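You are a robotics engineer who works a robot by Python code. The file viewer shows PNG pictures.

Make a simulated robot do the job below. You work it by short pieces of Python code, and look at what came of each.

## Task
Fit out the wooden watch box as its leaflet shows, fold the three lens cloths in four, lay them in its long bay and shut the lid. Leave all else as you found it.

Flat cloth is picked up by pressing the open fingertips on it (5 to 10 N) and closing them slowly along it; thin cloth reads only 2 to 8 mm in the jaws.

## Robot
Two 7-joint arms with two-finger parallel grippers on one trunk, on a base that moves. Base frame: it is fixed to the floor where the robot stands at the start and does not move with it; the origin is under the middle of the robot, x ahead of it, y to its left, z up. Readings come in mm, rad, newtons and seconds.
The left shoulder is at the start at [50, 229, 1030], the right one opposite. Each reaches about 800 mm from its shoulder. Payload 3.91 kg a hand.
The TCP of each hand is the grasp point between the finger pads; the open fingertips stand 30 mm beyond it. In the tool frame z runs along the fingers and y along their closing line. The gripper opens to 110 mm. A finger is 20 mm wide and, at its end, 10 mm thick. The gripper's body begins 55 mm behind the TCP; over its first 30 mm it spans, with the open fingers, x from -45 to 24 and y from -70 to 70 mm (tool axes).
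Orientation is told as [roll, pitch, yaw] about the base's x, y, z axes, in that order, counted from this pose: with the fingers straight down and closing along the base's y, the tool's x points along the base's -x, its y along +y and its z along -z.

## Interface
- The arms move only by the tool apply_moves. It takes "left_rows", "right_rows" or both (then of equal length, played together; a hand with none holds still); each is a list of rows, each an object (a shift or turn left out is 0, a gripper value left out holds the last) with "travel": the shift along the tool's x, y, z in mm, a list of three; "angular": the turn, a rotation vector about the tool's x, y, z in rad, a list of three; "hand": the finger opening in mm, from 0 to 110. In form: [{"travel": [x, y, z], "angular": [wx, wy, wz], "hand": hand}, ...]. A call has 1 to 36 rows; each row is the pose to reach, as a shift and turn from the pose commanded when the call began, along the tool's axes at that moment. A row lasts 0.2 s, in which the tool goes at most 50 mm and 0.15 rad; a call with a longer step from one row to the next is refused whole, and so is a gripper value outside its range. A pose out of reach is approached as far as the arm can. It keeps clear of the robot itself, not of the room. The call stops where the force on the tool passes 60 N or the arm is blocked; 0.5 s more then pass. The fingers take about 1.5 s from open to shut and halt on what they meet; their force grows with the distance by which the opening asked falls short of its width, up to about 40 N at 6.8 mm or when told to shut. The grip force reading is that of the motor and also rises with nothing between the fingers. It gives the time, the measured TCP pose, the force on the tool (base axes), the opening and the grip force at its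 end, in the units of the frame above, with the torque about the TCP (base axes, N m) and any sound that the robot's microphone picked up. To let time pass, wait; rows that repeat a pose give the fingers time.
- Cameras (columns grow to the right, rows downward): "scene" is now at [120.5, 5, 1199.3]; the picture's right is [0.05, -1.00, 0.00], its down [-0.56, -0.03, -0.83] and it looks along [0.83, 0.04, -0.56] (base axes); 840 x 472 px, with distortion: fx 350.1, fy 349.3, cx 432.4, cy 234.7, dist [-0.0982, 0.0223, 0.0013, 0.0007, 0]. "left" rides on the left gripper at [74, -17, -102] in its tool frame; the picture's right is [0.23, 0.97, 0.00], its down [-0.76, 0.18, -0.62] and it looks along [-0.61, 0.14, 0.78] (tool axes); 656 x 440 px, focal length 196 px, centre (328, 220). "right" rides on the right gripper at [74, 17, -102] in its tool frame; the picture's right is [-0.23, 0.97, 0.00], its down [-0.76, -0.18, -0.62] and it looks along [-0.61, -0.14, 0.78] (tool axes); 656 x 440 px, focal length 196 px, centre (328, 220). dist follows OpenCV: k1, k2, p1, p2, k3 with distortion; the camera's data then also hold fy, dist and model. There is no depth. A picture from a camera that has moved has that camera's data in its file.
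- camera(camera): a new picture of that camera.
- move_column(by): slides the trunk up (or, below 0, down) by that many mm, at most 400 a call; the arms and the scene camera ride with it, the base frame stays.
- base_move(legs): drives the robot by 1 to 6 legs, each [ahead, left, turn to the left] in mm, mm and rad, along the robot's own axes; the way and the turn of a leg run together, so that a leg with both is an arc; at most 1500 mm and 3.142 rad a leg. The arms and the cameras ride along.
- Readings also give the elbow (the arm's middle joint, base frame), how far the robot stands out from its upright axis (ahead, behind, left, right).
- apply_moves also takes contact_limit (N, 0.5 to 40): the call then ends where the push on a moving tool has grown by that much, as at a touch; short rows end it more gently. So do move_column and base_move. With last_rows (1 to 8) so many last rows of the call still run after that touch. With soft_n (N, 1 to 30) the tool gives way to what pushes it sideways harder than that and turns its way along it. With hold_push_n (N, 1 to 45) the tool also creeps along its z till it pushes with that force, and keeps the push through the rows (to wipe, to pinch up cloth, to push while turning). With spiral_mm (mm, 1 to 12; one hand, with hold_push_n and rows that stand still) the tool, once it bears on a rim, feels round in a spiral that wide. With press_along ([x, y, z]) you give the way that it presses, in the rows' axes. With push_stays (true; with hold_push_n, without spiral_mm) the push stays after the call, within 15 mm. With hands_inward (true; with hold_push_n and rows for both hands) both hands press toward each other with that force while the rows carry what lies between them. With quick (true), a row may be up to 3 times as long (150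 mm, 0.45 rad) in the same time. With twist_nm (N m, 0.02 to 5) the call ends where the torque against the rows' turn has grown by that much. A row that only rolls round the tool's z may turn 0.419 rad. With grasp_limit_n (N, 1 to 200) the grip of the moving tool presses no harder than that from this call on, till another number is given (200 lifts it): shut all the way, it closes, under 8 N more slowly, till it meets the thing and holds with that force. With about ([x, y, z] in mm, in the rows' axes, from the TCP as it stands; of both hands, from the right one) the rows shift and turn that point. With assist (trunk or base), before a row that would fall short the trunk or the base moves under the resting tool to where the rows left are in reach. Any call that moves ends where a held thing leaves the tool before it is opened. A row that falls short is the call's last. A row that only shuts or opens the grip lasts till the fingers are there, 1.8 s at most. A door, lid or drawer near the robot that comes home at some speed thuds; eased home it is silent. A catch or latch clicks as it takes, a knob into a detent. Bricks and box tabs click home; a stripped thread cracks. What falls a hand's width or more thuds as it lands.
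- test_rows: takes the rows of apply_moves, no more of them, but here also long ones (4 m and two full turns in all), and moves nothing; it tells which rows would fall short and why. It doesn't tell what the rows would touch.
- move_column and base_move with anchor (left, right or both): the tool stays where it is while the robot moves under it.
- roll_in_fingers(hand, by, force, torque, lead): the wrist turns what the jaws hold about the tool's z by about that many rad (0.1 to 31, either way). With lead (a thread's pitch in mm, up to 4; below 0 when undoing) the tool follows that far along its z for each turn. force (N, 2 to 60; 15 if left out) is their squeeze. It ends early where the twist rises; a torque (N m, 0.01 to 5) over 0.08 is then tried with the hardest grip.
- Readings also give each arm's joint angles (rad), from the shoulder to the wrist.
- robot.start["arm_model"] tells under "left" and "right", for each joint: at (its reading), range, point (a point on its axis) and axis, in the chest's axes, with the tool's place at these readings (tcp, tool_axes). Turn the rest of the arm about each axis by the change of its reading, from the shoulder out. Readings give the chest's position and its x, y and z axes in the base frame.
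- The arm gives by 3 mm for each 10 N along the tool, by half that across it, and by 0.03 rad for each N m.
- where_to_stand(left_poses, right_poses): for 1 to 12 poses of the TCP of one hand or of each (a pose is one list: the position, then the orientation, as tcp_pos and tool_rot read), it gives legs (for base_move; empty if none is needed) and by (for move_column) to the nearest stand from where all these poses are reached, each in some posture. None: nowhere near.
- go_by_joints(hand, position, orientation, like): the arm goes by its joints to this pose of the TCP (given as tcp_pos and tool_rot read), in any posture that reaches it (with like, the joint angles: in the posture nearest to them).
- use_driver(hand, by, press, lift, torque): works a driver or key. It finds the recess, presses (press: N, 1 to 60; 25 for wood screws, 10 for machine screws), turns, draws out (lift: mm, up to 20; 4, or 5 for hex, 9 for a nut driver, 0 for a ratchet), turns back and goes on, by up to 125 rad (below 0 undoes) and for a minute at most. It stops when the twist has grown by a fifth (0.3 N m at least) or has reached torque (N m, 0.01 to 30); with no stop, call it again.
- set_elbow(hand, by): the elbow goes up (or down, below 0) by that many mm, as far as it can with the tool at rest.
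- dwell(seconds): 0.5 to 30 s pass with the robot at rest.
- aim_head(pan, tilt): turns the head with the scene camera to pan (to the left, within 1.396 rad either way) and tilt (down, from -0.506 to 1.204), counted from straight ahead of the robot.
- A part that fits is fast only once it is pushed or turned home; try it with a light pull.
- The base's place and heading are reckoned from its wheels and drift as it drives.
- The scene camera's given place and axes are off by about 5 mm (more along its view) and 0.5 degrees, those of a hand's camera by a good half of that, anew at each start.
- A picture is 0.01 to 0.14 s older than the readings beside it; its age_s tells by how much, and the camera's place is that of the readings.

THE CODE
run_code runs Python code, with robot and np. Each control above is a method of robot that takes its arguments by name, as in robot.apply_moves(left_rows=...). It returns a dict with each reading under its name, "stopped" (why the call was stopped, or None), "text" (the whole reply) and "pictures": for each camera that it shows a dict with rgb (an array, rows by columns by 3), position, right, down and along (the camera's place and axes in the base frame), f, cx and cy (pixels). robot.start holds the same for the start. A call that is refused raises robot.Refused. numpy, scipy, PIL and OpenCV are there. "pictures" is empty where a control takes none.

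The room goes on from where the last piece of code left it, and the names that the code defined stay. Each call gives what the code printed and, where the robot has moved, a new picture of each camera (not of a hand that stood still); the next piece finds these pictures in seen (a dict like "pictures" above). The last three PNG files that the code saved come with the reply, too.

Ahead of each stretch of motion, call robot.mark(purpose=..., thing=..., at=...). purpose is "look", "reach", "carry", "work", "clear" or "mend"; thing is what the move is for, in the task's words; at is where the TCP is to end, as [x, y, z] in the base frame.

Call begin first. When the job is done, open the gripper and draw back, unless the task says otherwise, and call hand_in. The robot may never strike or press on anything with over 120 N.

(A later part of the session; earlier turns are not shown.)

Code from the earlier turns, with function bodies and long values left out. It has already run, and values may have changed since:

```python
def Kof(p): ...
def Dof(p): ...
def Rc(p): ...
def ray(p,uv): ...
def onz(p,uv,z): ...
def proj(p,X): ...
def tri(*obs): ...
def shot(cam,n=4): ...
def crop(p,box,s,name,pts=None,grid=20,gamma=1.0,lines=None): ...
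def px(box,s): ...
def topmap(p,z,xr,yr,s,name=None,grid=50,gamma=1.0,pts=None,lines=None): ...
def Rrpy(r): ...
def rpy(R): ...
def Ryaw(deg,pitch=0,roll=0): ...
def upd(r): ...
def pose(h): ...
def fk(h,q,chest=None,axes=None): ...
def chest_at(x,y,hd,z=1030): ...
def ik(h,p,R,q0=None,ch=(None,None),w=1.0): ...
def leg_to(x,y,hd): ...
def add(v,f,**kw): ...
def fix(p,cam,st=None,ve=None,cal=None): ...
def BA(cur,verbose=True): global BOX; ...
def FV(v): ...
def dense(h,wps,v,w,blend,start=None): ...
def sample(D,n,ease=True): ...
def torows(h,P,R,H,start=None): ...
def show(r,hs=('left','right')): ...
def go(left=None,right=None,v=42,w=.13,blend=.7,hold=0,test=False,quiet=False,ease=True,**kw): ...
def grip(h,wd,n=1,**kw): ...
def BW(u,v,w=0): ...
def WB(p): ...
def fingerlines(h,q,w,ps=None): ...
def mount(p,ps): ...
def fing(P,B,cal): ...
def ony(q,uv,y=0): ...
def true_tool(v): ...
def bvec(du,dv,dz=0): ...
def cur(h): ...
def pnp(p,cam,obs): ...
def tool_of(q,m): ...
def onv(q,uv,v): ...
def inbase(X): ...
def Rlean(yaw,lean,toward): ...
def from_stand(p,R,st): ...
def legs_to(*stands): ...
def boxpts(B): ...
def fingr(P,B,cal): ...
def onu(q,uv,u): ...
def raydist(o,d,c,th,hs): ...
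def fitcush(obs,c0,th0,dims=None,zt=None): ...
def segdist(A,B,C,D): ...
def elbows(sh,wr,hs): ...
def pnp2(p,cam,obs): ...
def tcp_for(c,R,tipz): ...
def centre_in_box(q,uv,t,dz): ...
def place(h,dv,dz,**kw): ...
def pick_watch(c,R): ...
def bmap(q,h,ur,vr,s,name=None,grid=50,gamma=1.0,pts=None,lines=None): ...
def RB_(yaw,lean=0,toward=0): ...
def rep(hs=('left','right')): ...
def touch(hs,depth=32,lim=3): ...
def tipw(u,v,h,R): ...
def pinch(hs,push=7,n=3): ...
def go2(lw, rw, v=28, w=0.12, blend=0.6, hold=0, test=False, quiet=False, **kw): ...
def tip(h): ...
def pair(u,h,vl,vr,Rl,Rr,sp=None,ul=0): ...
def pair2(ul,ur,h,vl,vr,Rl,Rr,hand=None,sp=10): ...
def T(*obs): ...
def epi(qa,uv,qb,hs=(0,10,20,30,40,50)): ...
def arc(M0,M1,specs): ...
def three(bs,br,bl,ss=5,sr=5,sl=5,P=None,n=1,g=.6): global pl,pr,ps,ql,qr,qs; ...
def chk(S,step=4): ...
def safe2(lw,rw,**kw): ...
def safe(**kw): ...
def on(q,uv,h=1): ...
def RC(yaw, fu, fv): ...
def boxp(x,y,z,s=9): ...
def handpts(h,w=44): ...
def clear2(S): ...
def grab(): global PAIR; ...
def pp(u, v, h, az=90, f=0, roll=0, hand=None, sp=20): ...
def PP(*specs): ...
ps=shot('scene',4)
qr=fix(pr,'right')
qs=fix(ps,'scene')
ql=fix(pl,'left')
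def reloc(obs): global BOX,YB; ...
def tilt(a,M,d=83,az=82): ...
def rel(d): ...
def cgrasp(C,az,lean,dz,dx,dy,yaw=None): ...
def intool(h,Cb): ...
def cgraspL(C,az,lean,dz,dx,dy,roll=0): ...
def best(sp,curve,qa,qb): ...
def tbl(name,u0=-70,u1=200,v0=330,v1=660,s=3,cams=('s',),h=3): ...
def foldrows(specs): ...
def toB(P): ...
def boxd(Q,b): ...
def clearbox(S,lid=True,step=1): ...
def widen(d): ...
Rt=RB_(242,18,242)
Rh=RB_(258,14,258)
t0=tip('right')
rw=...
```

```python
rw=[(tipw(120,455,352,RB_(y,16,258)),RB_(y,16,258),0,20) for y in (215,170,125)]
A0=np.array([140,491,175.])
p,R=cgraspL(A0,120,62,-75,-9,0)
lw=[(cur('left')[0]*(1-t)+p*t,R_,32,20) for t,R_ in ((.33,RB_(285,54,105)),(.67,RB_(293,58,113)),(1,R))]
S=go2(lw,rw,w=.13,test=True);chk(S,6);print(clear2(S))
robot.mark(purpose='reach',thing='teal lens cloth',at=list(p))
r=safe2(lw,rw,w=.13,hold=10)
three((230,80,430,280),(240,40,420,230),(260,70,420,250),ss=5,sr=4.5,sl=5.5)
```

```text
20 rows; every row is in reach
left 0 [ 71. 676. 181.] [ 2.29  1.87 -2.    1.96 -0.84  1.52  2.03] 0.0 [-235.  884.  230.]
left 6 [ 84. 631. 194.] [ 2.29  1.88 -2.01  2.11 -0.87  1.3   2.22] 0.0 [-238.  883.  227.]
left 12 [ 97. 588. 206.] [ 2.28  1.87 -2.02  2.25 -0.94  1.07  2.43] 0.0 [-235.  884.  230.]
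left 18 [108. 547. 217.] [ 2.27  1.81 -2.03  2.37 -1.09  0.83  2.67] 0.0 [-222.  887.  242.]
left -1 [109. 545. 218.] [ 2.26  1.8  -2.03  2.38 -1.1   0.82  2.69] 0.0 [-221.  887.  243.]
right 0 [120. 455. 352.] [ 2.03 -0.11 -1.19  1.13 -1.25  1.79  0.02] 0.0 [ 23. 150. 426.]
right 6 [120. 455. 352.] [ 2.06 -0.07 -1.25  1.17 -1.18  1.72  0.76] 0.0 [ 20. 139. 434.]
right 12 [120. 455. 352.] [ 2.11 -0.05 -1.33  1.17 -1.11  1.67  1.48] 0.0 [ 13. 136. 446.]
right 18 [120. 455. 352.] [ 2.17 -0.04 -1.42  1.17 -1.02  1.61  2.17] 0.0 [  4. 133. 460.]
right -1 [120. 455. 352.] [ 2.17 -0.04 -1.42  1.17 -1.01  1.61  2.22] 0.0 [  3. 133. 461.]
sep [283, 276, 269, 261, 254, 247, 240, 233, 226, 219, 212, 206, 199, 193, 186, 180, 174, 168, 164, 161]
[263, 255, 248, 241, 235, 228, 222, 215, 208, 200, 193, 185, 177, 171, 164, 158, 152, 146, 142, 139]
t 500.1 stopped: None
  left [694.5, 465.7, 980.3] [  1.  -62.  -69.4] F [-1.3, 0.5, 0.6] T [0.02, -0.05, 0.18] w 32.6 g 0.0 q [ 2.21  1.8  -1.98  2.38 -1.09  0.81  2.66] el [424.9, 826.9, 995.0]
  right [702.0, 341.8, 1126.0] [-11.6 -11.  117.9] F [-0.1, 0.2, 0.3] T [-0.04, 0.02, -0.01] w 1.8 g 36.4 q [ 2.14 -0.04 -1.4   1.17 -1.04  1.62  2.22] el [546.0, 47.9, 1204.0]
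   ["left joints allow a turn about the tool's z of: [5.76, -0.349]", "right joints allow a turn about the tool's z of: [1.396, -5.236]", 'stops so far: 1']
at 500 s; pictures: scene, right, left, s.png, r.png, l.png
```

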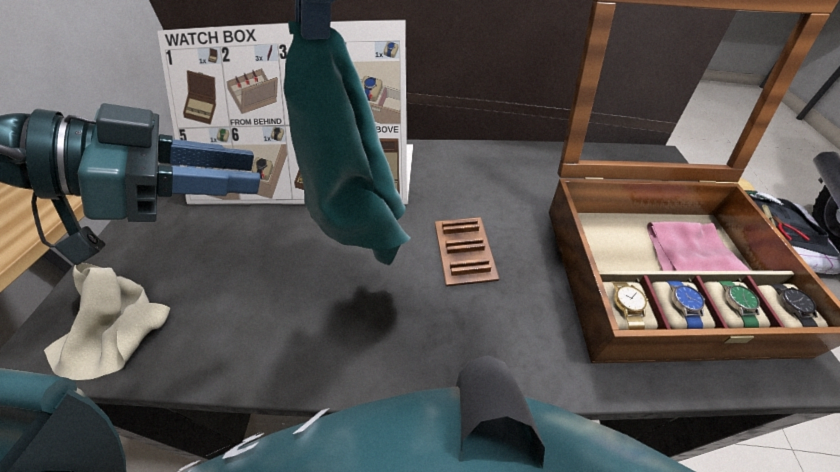

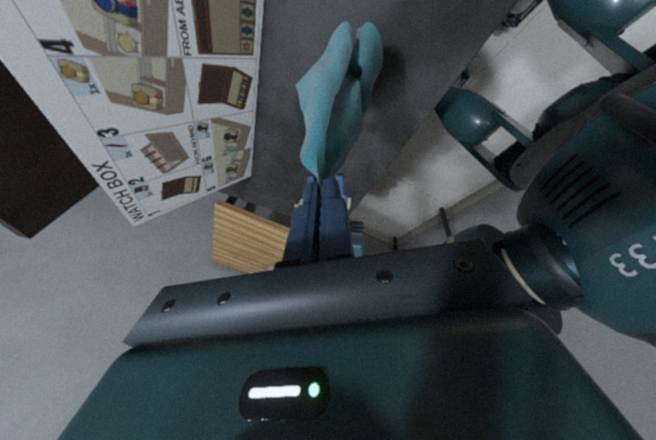

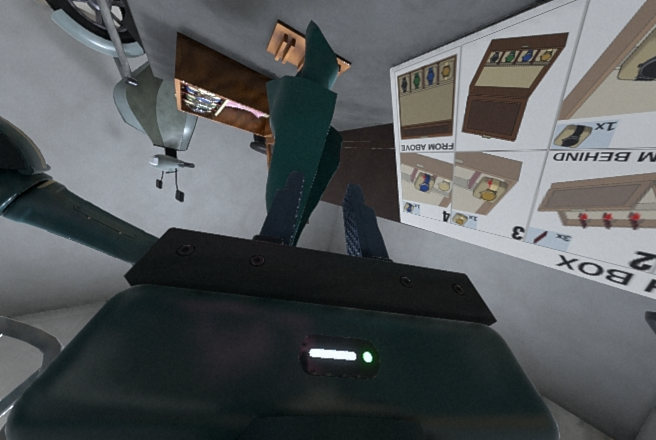

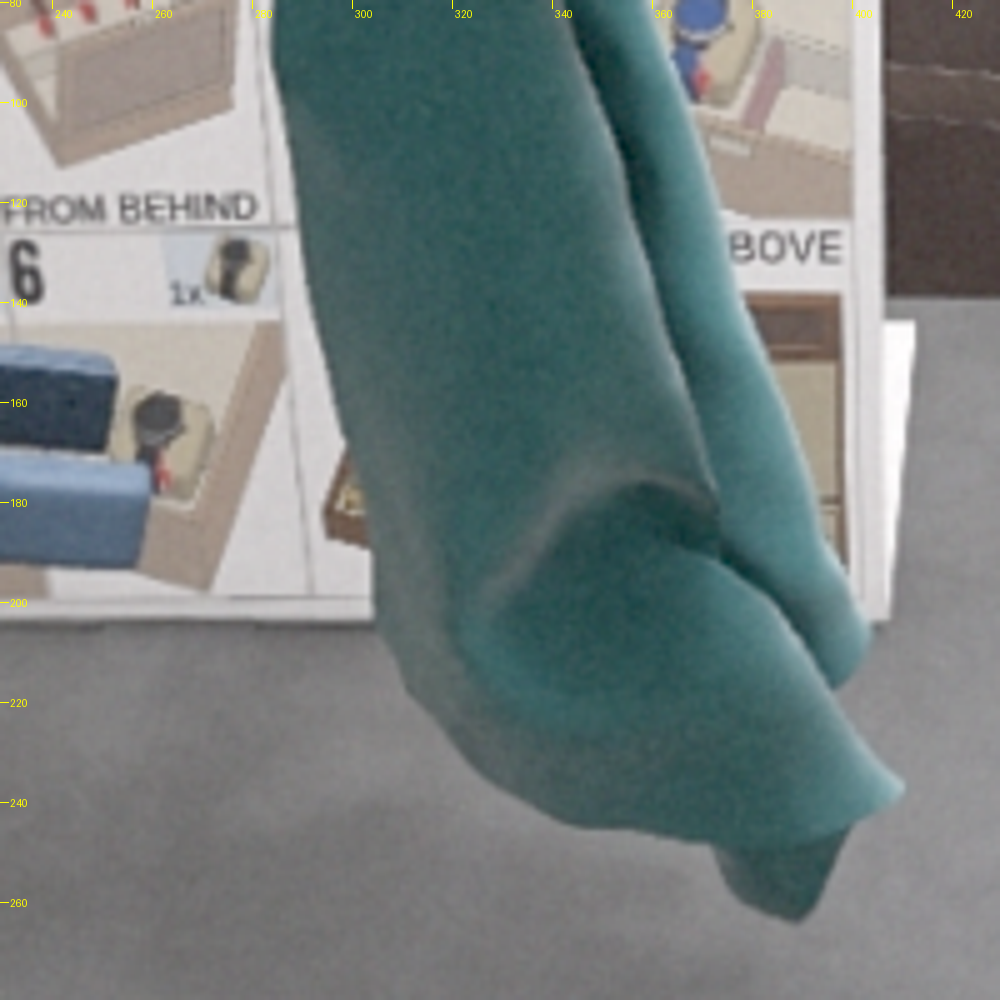

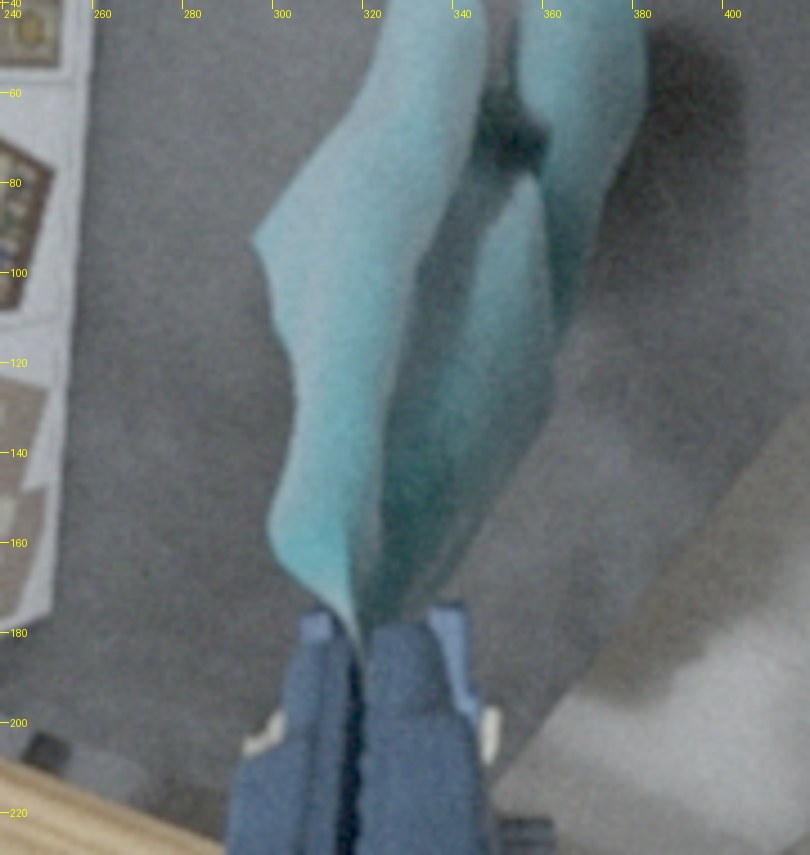

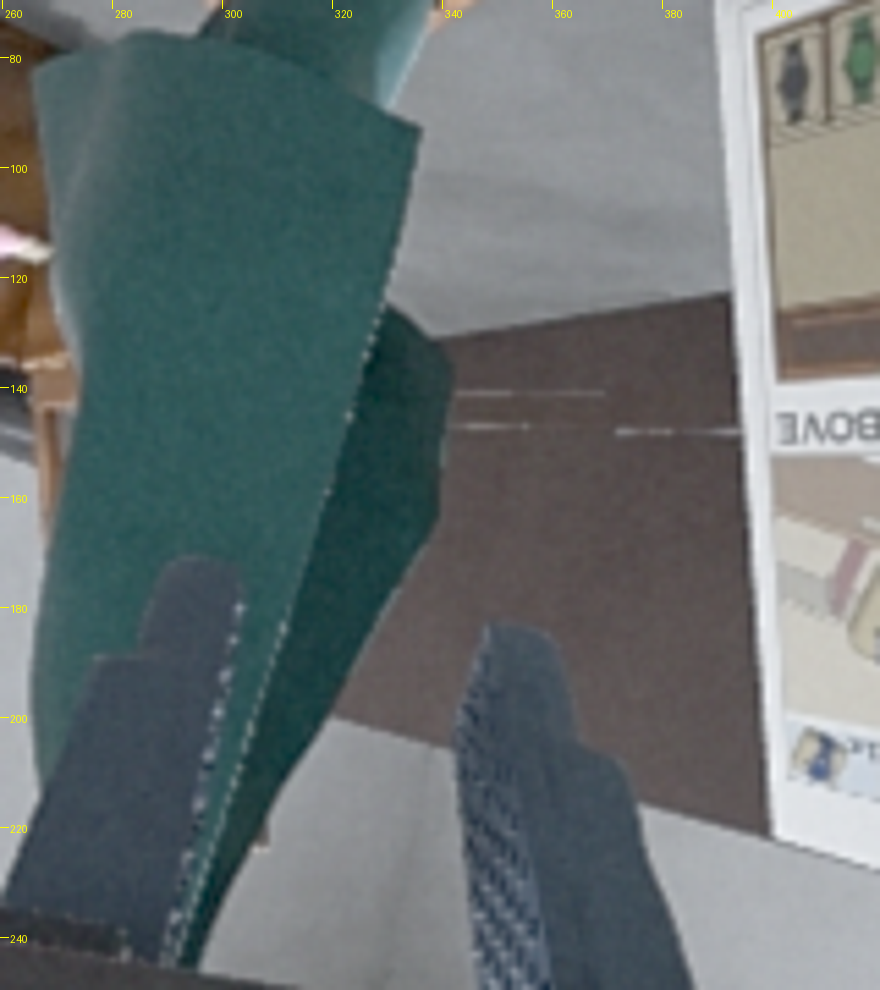

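```python
three((270,130,420,270),(280,10,400,190),(280,60,380,210),ss=6,sr=5.5,sl=6.5,n=4,g=.5)
for s in [(296,93),(300,112),(304,125),(315,65)]:
    for l in [(336,93),(342,136),(339,163),(331,126)]:
        X,e=T((qr,s),(ql,l))
        if e[0]<6: print('l',s,l,X,e)
for h in (110,130,150,170): print(on(ql,(336,93),h),on(ql,(342,136),h+20))
```

```text
l (296, 93) (339, 163) [178.3 470.3 185.1] [1.4 1.4]
l (300, 112) (339, 163) [166.4 487.8 188.1] [2.8 2.8]
l (304, 125) (339, 163) [156.5 500.9 190.1] [3.1 3.1]
l (315, 65) (336, 93) [169.1 455.9 105.8] [5.3 5.3]
l (315, 65) (331, 126) [170.  448.2 140.4] [0.3 0.3]
[157.5 464.1 110. ] [231.2 393.8 130. ]
[131.4 503.6 130. ] [181.5 459.4 150. ]
[105.3 543.2 150. ] [131.7 524.9 170. ]
[ 79.2 582.7 170. ] [ 82.  590.5 190. ]
at 502 s; pictures: s.png, r.png, l.png
```

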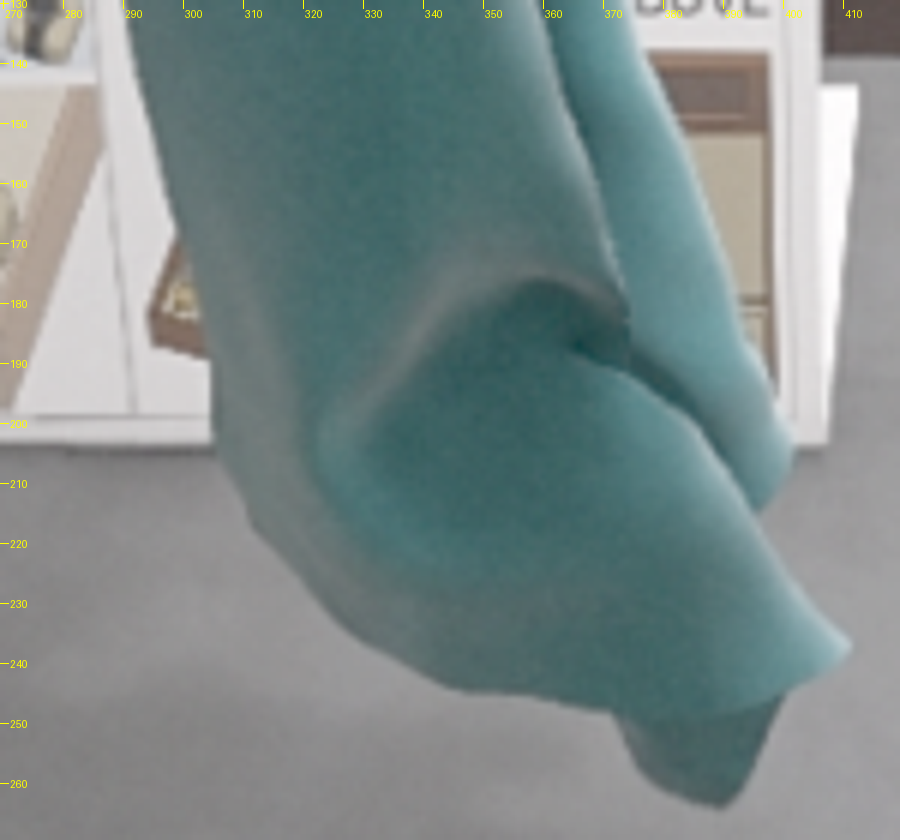

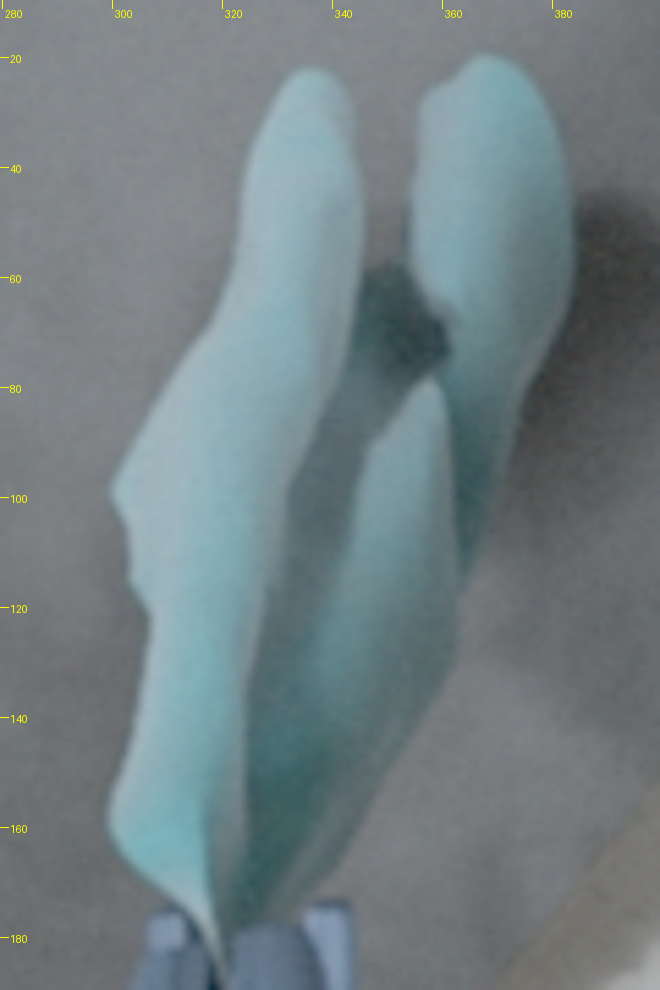

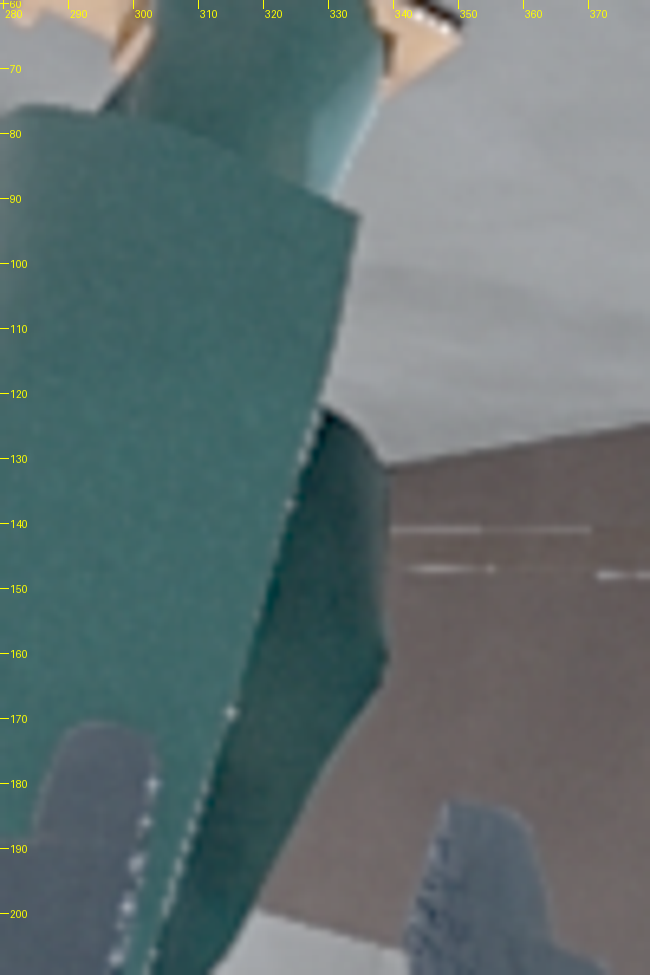

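```python
pl=shot('left',16);ql=fix(pl,'left')
def enh(p,box,s,name,lo=None,hi=None):
    g=p['rgb'][box[1]:box[3],box[0]:box[2],1].astype(float);lo=np.percentile(g,1) if lo is None else lo;hi=np.percentile(g,60) if hi is None else hi
    q=dict(p);G=np.clip((p['rgb'][...,1].astype(float)-lo)/(hi-lo),0,1)*255;q['rgb']=np.repeat(G[...,None],3,2).astype(np.uint8);crop(q,box,s,name,grid=10)
enh(pl,(295,105,355,205),10,'l.png',hi=None)
pr=shot('right',12);qr=fix(pr,'right');crop(pr,(280,60,340,170),9,'r.png',grid=10)
```

```text
at 502 s; pictures: l.png, r.png
```

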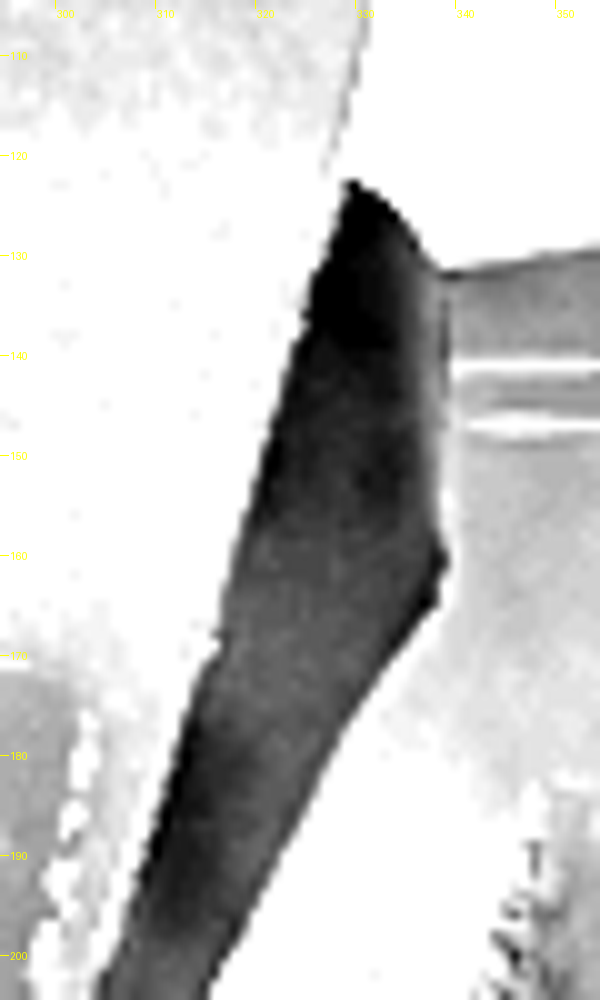

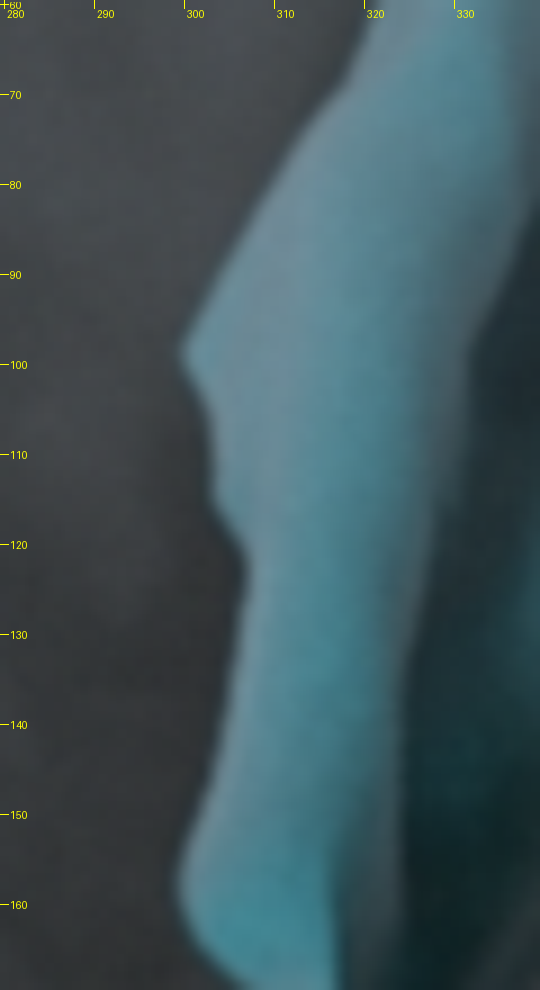

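```python
for s in [(299.5,98.5),(303,116),(302.5,106),(307,122),(313,74),(319,67)]:
    outl=[(329,122),(334,127),(337,132),(337.5,150),(338.5,161),(337,166),(328,179),(316,200)]
    X,e,l=best(s,outl,qr,ql);print(s,l,X,e,intool('left',X))
print(WB(qr['position']),WB(ql['position']))
```

```text
(299.5, 98.5) [337.1 165.8] [172.8 473.4 189.2] 0.5 [-19.5  20.2  96.9]
(303, 116) [337.1 165.8] [161.8 489.9 191.7] 1.9 [-12.5  18.8  78.3]
(302.5, 106) [337.1 165.8] [167.1 480.2 190. ] 0.2 [-16.1  18.6  88.8]
(307, 122) [337.1 165.8] [155.6 495.9 192.1] 0.6 [-8.9 16.4 70.8]
(313, 74) [334.7 128.2] [169.4 457.5 144.1] 0.0 [ 14.5   8.9 128.8]
(319, 67) [329. 122.] [164.9 449.2 137.2] 0.0 [ 18.2   0.9 136.4]
[138.397 354.613 452.838] [ 21.214 670.484 214.421]
at 502 s; pictures: none, as the robot has not moved
```

```python
ql0,pl0_=ql,pl
A0=np.array([170,472,160.])
p,R=cgraspL(A0,98,62,-68,-9,0)
robot.mark(purpose='reach',thing='teal lens cloth',at=list(p))
r=safe(left=[(p,R,32,16)])
three(None,(280,60,380,190),(230,40,400,240),sr=6,sl=5,n=6,g=.5)
```

```text
t 503.9 stopped: None
  left [754.7, 442.1, 962.6] [  0.6 -62.  -90.8] F [-1.5, 0.1, 1.1] T [0.1, -0.08, 0.24] w 32.6 g 0.0 q [ 2.1   1.41 -2.1   1.96 -0.53  0.91  1.95] el [522.9, 800.9, 1059.0]
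   ["left joints allow a turn about the tool's z of: [5.061, -1.047]", 'stops so far: 1']
at 504 s; pictures: scene, left, r.png, l.png
```

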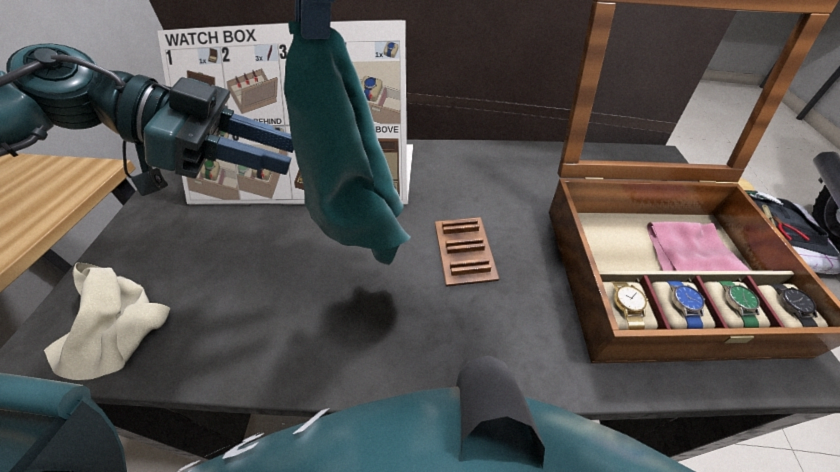

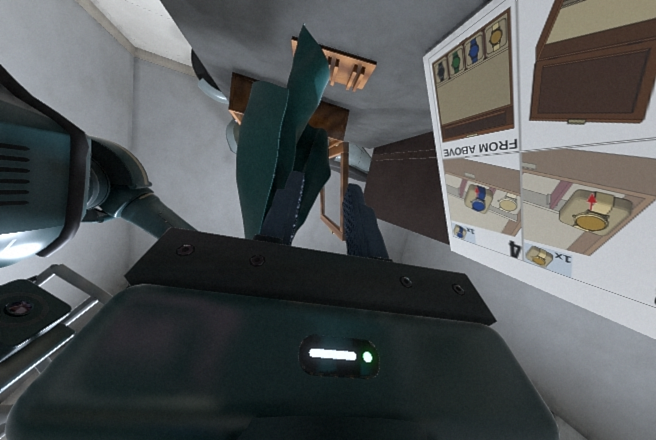

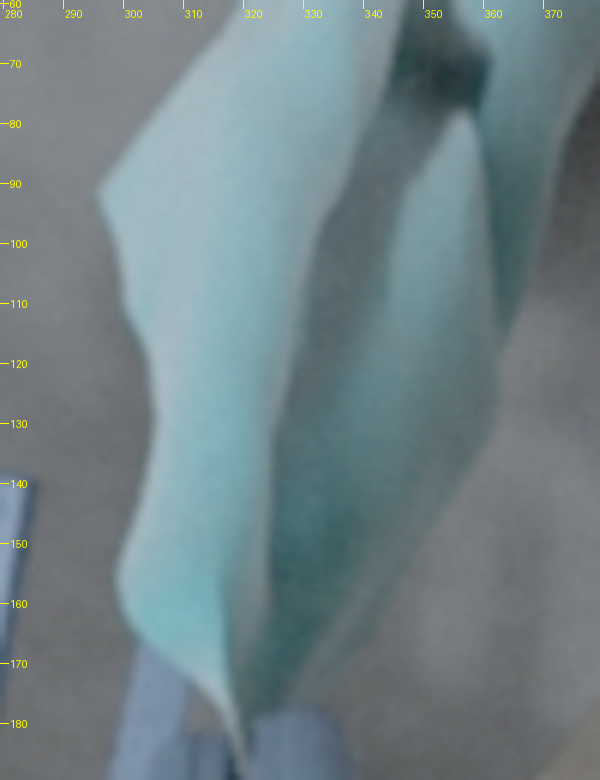

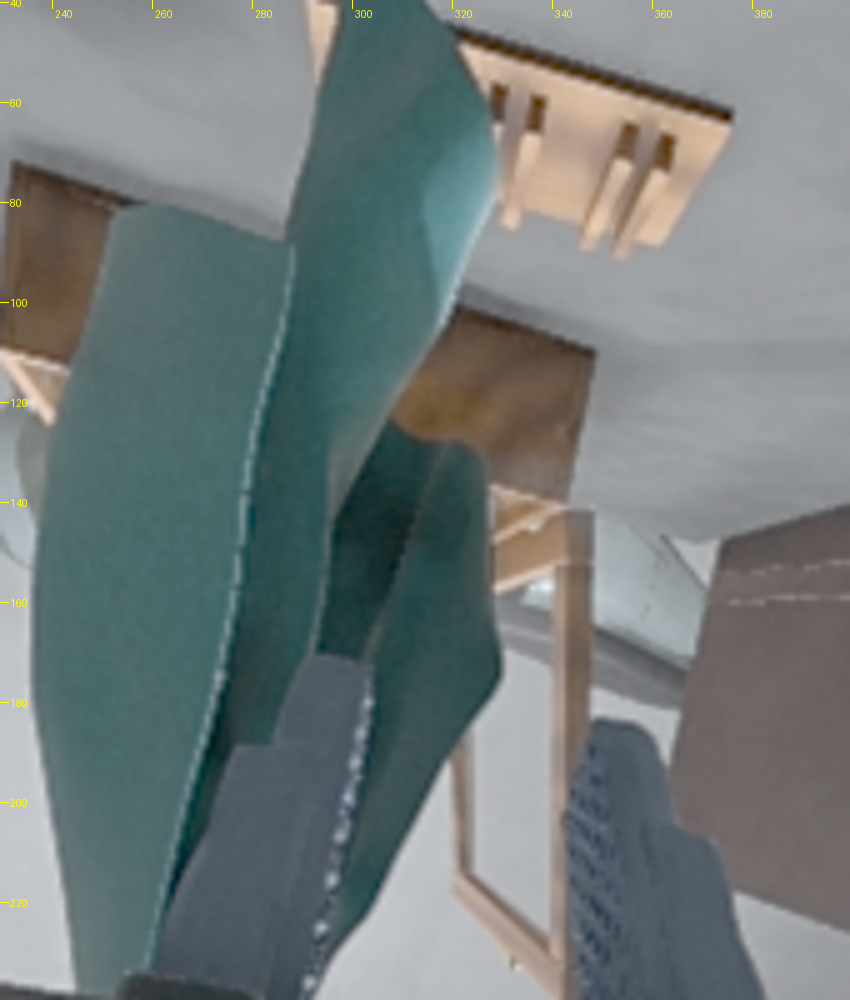

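```python
pl=shot('left',12);ql=fix(pl,'left');enh(pl,(280,105,345,215),9,'l.png')
print('tip',T((ql0,(335.5,131)),(ql,(317,128))),'bulge',T((ql0,(338.5,162)),(ql,(330,173))),'C',T((ql0,(334.5,93)),(ql,(288,88))))
e1=[(334,127),(335,131),(335.5,150),(337.5,161),(337,166),(328,179),(316,200),(305,220)]
for s in [(317,128),(312,142),(307,157),(302,170),(324,129),(327,135)]:
    X,e,l=best(s,e1,ql,ql0);print(s,l,X,e,intool('left',X))
```

```text
tip (array([156.8, 478.5, 149.7]), array([3.7, 3.7])) bulge (array([181.2, 463. , 182.8]), array([0.2, 0.2])) C (array([125.7, 510. , 133.1]), array([0.7, 0.7]))
(317, 128) [334. 127.] [157.5 472.8 146.3] 1.9 [ 21.8 -11.9  72.3]
(312, 142) [335.1 135.6] [153.3 484.  160.1] 0.2 [ 15.1 -14.4  55.5]
(307, 157) [335.5 149. ] [149.9 494.1 175.6] 0.1 [  6.3 -16.3  39. ]
(302, 170) [337.3 160.2] [146.2 506.  188. ] 0.2 [  1.1 -18.3  22.3]
(324, 129) [334. 127.] [166.9 459.1 141.8] 1.8 [18.8 -4.5 87.6]
(327, 135) [334.4 128.8] [172.3 453.  143.5] 0.1 [14.2  0.1 92.8]
at 504 s; pictures: l.png
```

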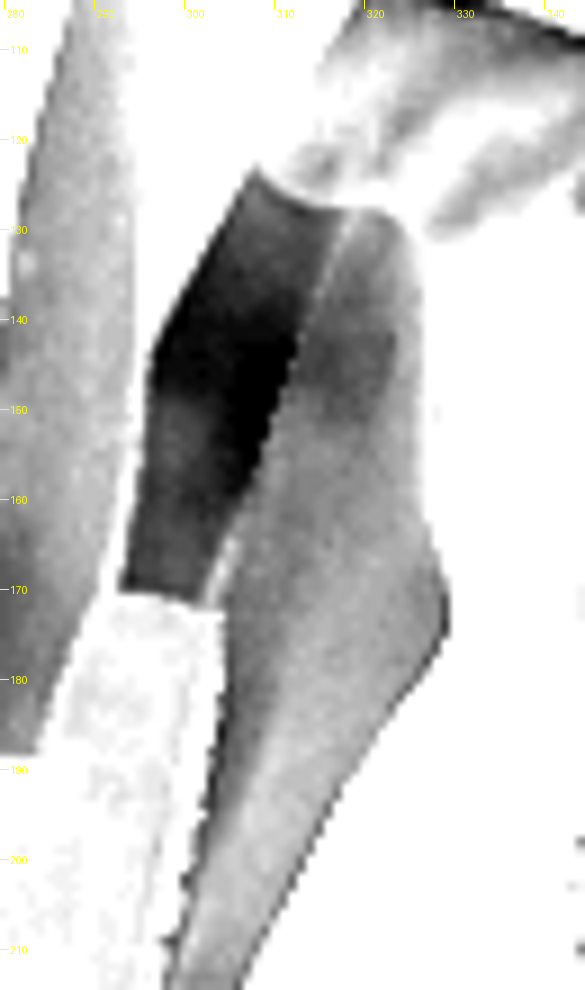

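```python
ql1,pl1_=ql,pl
Rv=RB_(255,62,75)
robot.mark(purpose='look',thing='teal lens cloth',at=list(tipw(190,535,225,Rv)))
r=safe(left=[(tipw(190,535,225,Rv),Rv,32,16)])
three(None,None,(220,10,380,200),sl=5.5,n=10,g=.5)
enh(pl,(240,50,350,190),7,'e.png')
```

```text
t 505.6 stopped: None
  left [793.4, 443.4, 988.0] [   0.5  -62.1 -113.8] F [-1.3, 0.3, 0.7] T [0.05, -0.08, 0.22] w 32.6 g 0.1 q [ 2.    1.09 -2.04  1.49 -0.28  1.39  1.59] el [597.9, 745.2, 1091.8]
   ["left joints allow a turn about the tool's z of: [4.887, -1.571]", 'stops so far: 1']
at 506 s; pictures: scene, left, l.png, e.png
```

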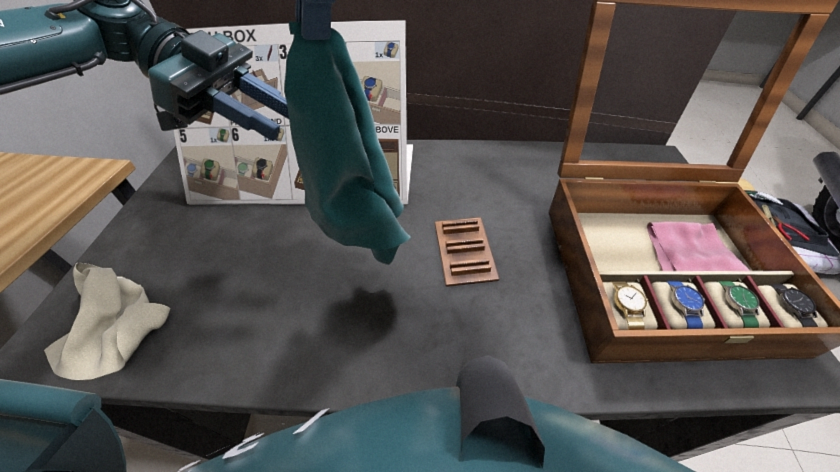

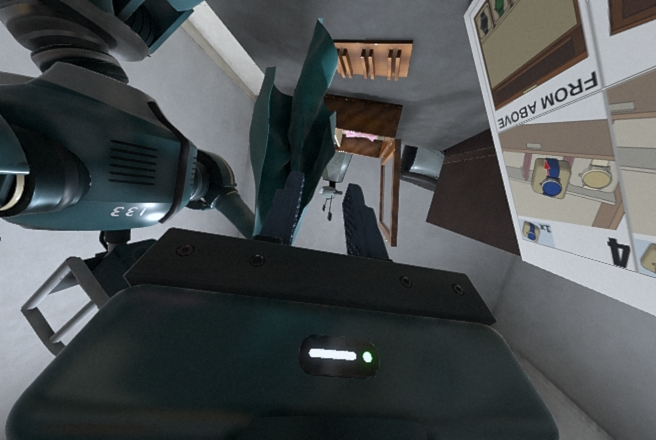

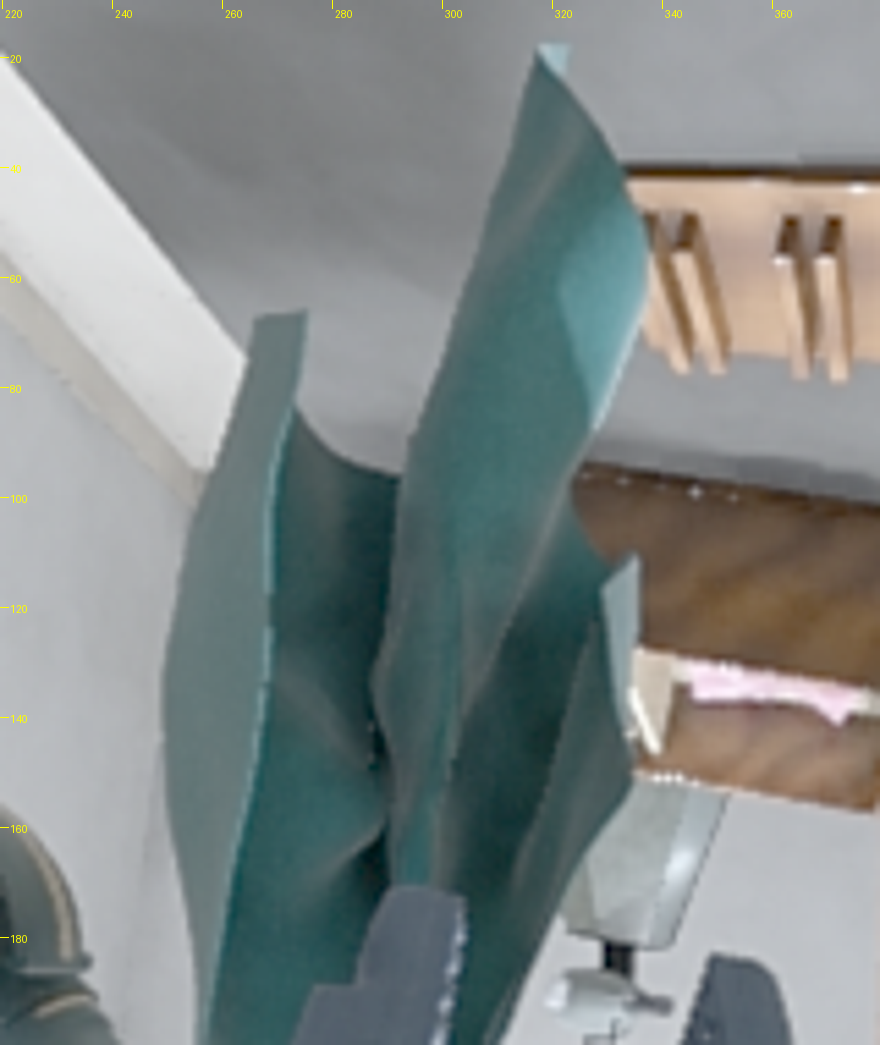

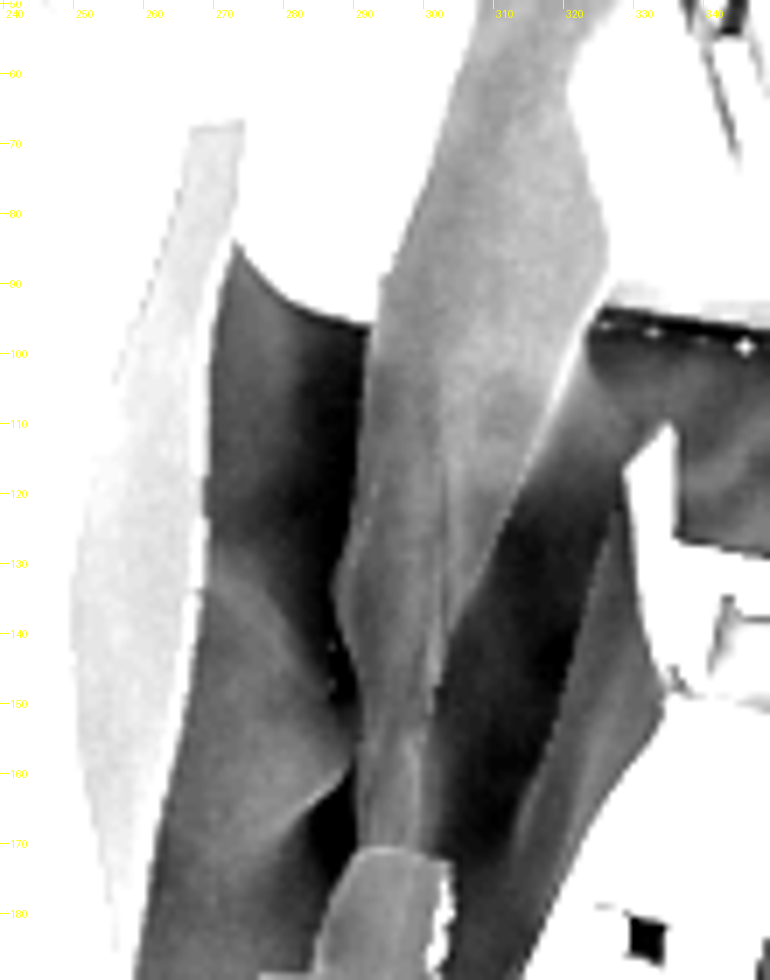

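```python
three(None,None,(300,95,350,185),sl=11,n=12,g=.55)
print('bulge',T((ql0,(338.5,162)),(ql1,(330,173)),(ql,(334.5,150))))
o1=[(310,126),(318,127.5),(323,128),(326.5,133),(326.5,150),(327,162),(330,172),(322,188)]
l1=[(318,128),(312,142),(307,157),(302,170)]
for s in [(335,110),(329,116),(330,130),(332,142),(335,128)]:
    X,e,l=best(s,o1,ql,ql1);print('o',s,l,X,e,proj(ql0,BW(*X)).round(1),proj(qr,BW(*X)).round(1))
for s in [(327,123),(322,140),(318,155),(313,168)]:
    X,e,l=best(s,l1,ql,ql1);print('l',s,l,X,e,proj(ql0,BW(*X)).round(1))
```

```text
bulge (array([181.4, 462.7, 183. ]), array([0.4, 0. , 0.4]))
o (335, 110) [321.4 127.8] [168.1 433.4 132.8] 0.0 [[324.6 121. ]] [[321.3  51. ]]
o (329, 116) [326.5 139.2] [169.6 467.7 151.4] 0.3 [[338.7 133.6]] [[309.7  84.3]]
o (330, 130) [326.7 154.1] [173.  466.4 164.9] 0.2 [[338. 146.]] [[305.5  85.7]]
o (332, 142) [327.9 165.2] [177.2 463.5 175.6] 0.2 [[337.4 155.7]] [[301.   84.8]]
o (335, 128) [326.5 149.8] [175.3 451.1 158.1] 0.3 [[333.1 141.5]] [[308.1  70. ]]
l (327, 123) [312.8 140.2] [160.9 431.5 148.3] 0.1 [[317.2 131.6]]
l (322, 140) [306.9 157.2] [157.9 428.5 168.3] 0.1 [[311.5 146.6]]
l (318, 155) [302. 170.] [155.  422.1 185.2] 1.0 [[305.2 158.9]]
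l (313, 168) [302. 170.] [153.8 430.4 194.4] 9.9 [[306.2 165.8]]
at 506 s; pictures: l.png
```

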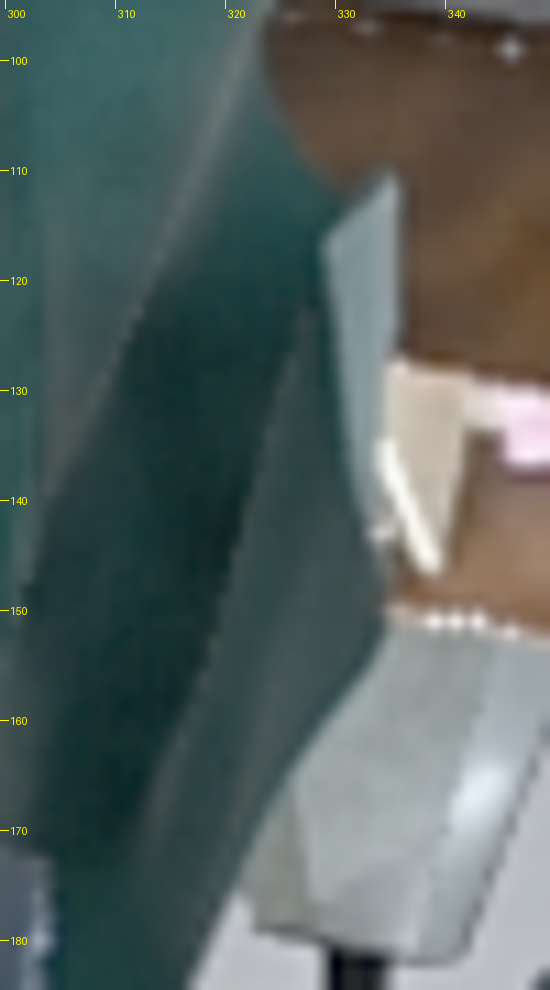

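```python
ql2=ql
A0=np.array([169.6,467.7,151.4])
p,R=cgraspL(A0,90,68,-20,-9,0,roll=-17)
robot.mark(purpose='reach',thing='teal lens cloth',at=list(cgraspL(A0,90,68,17,-9,0,roll=-17)[0]))
pm,_=cgraspL(A0,88,66,-45,-16,0,roll=-12)
r=safe(left=[(pm,_,30,18),(p,R,28,11)])
three(None,None,(285,120,375,230),sl=9,n=8,g=.5,P=[BW(*A0),BW(181.4,462.7,183)])
```

```text
t 508.0 stopped: None
  left [762.0, 398.2, 926.4] [-35.3 -62.5 -59.8] F [-1.4, 0.2, 0.9] T [0.09, -0.06, 0.24] w 27.7 g 0.1 q [ 1.93  1.22 -2.12  1.84 -0.25  0.87  1.88] el [572.8, 771.1, 1066.9]
   ["left joints allow a turn about the tool's z of: [5.236, -1.222]", 'stops so far: 1']
at 508 s; pictures: scene, left, l.png
```

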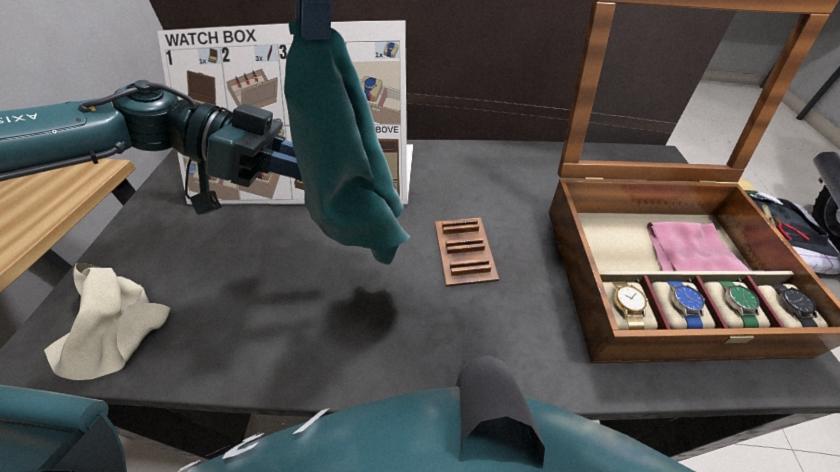

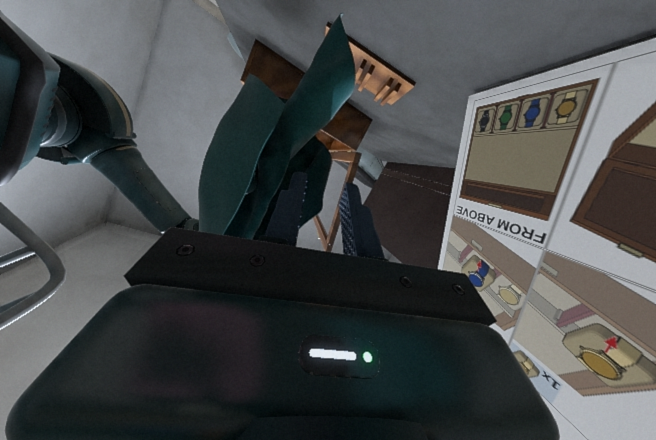

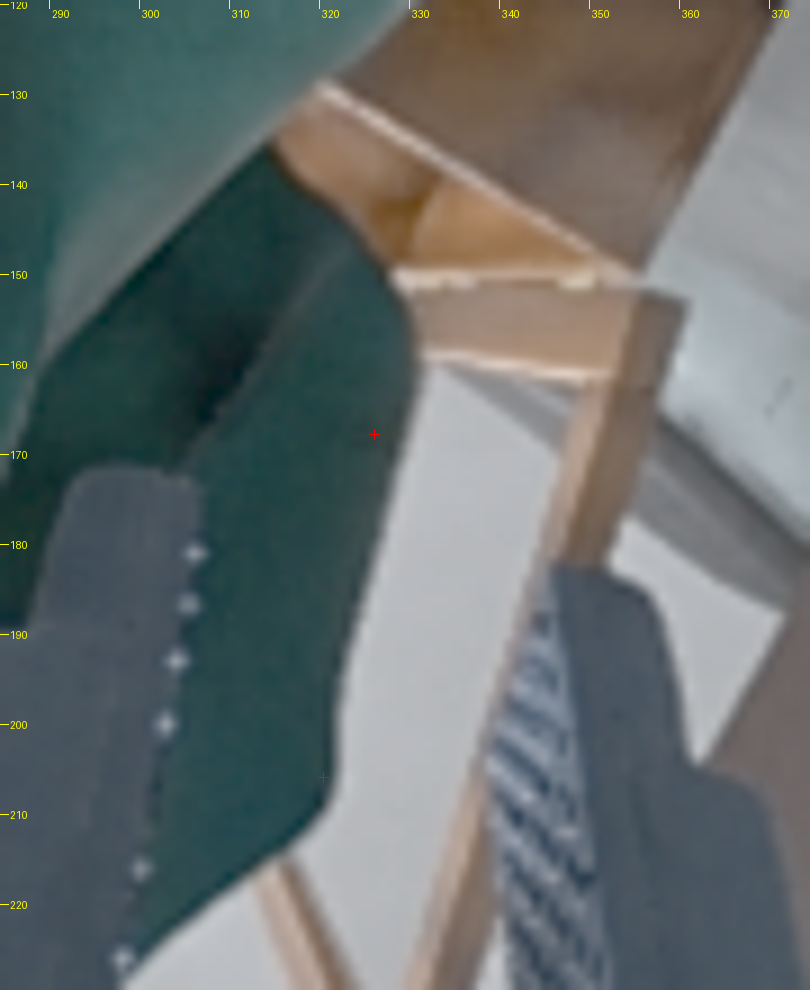

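```python
o3=[(315,137),(322,143),(328,150),(330.5,156),(331,161),(327,176),(323,193),(322,207),(316,215)]
for s in [(329,116),(330,130),(332,142),(334.5,150),(332,113),(335,110)]:
    X,e,l=best(s,o3,ql2,ql);print(s,l,X,e,intool('left',X),proj(ql1,BW(*X)).round(1))
```

```text
(329, 116) [328.  172.4] [171.1 475.  154. ] 0.0 [ 7.7  2.2 12.5] [[329.  141.3]]
(330, 130) [323.9 189.1] [174.6 474.6 167.1] 0.2 [-5.   2.1  7.9] [[329.7 155.7]]
(332, 142) [322.3 202.6] [178.8 473.3 177.9] 0.1 [-16.3   3.1   5. ] [[331.2 167.4]]
(334.5, 150) [320.9 208.5] [181.9 466.6 184.2] 0.1 [-25.2   3.7   8.8] [[331.2 174.2]]
(332, 113) [330.  164.8] [171.8 466.  147.7] 0.0 [ 9.9  3.7 23.2] [[328.7 136.6]]
(335, 110) [328.1 150.2] [169.3 440.6 135.6] 0.3 [12.1  1.8 51.3] [[323.3 129.2]]
at 508 s; pictures: none, as the robot has not moved
```

```python
ql3=ql
p,R=cur('left')
r=safe(left=[(p+R@np.array([1,2,32.]),R,28,10)],quiet=True)
three(None,(270,60,350,170),(285,140,375,250),sr=8,sl=9,n=8,g=.5)
```

```text
at 509 s; pictures: scene, left, r.png, l.png
```

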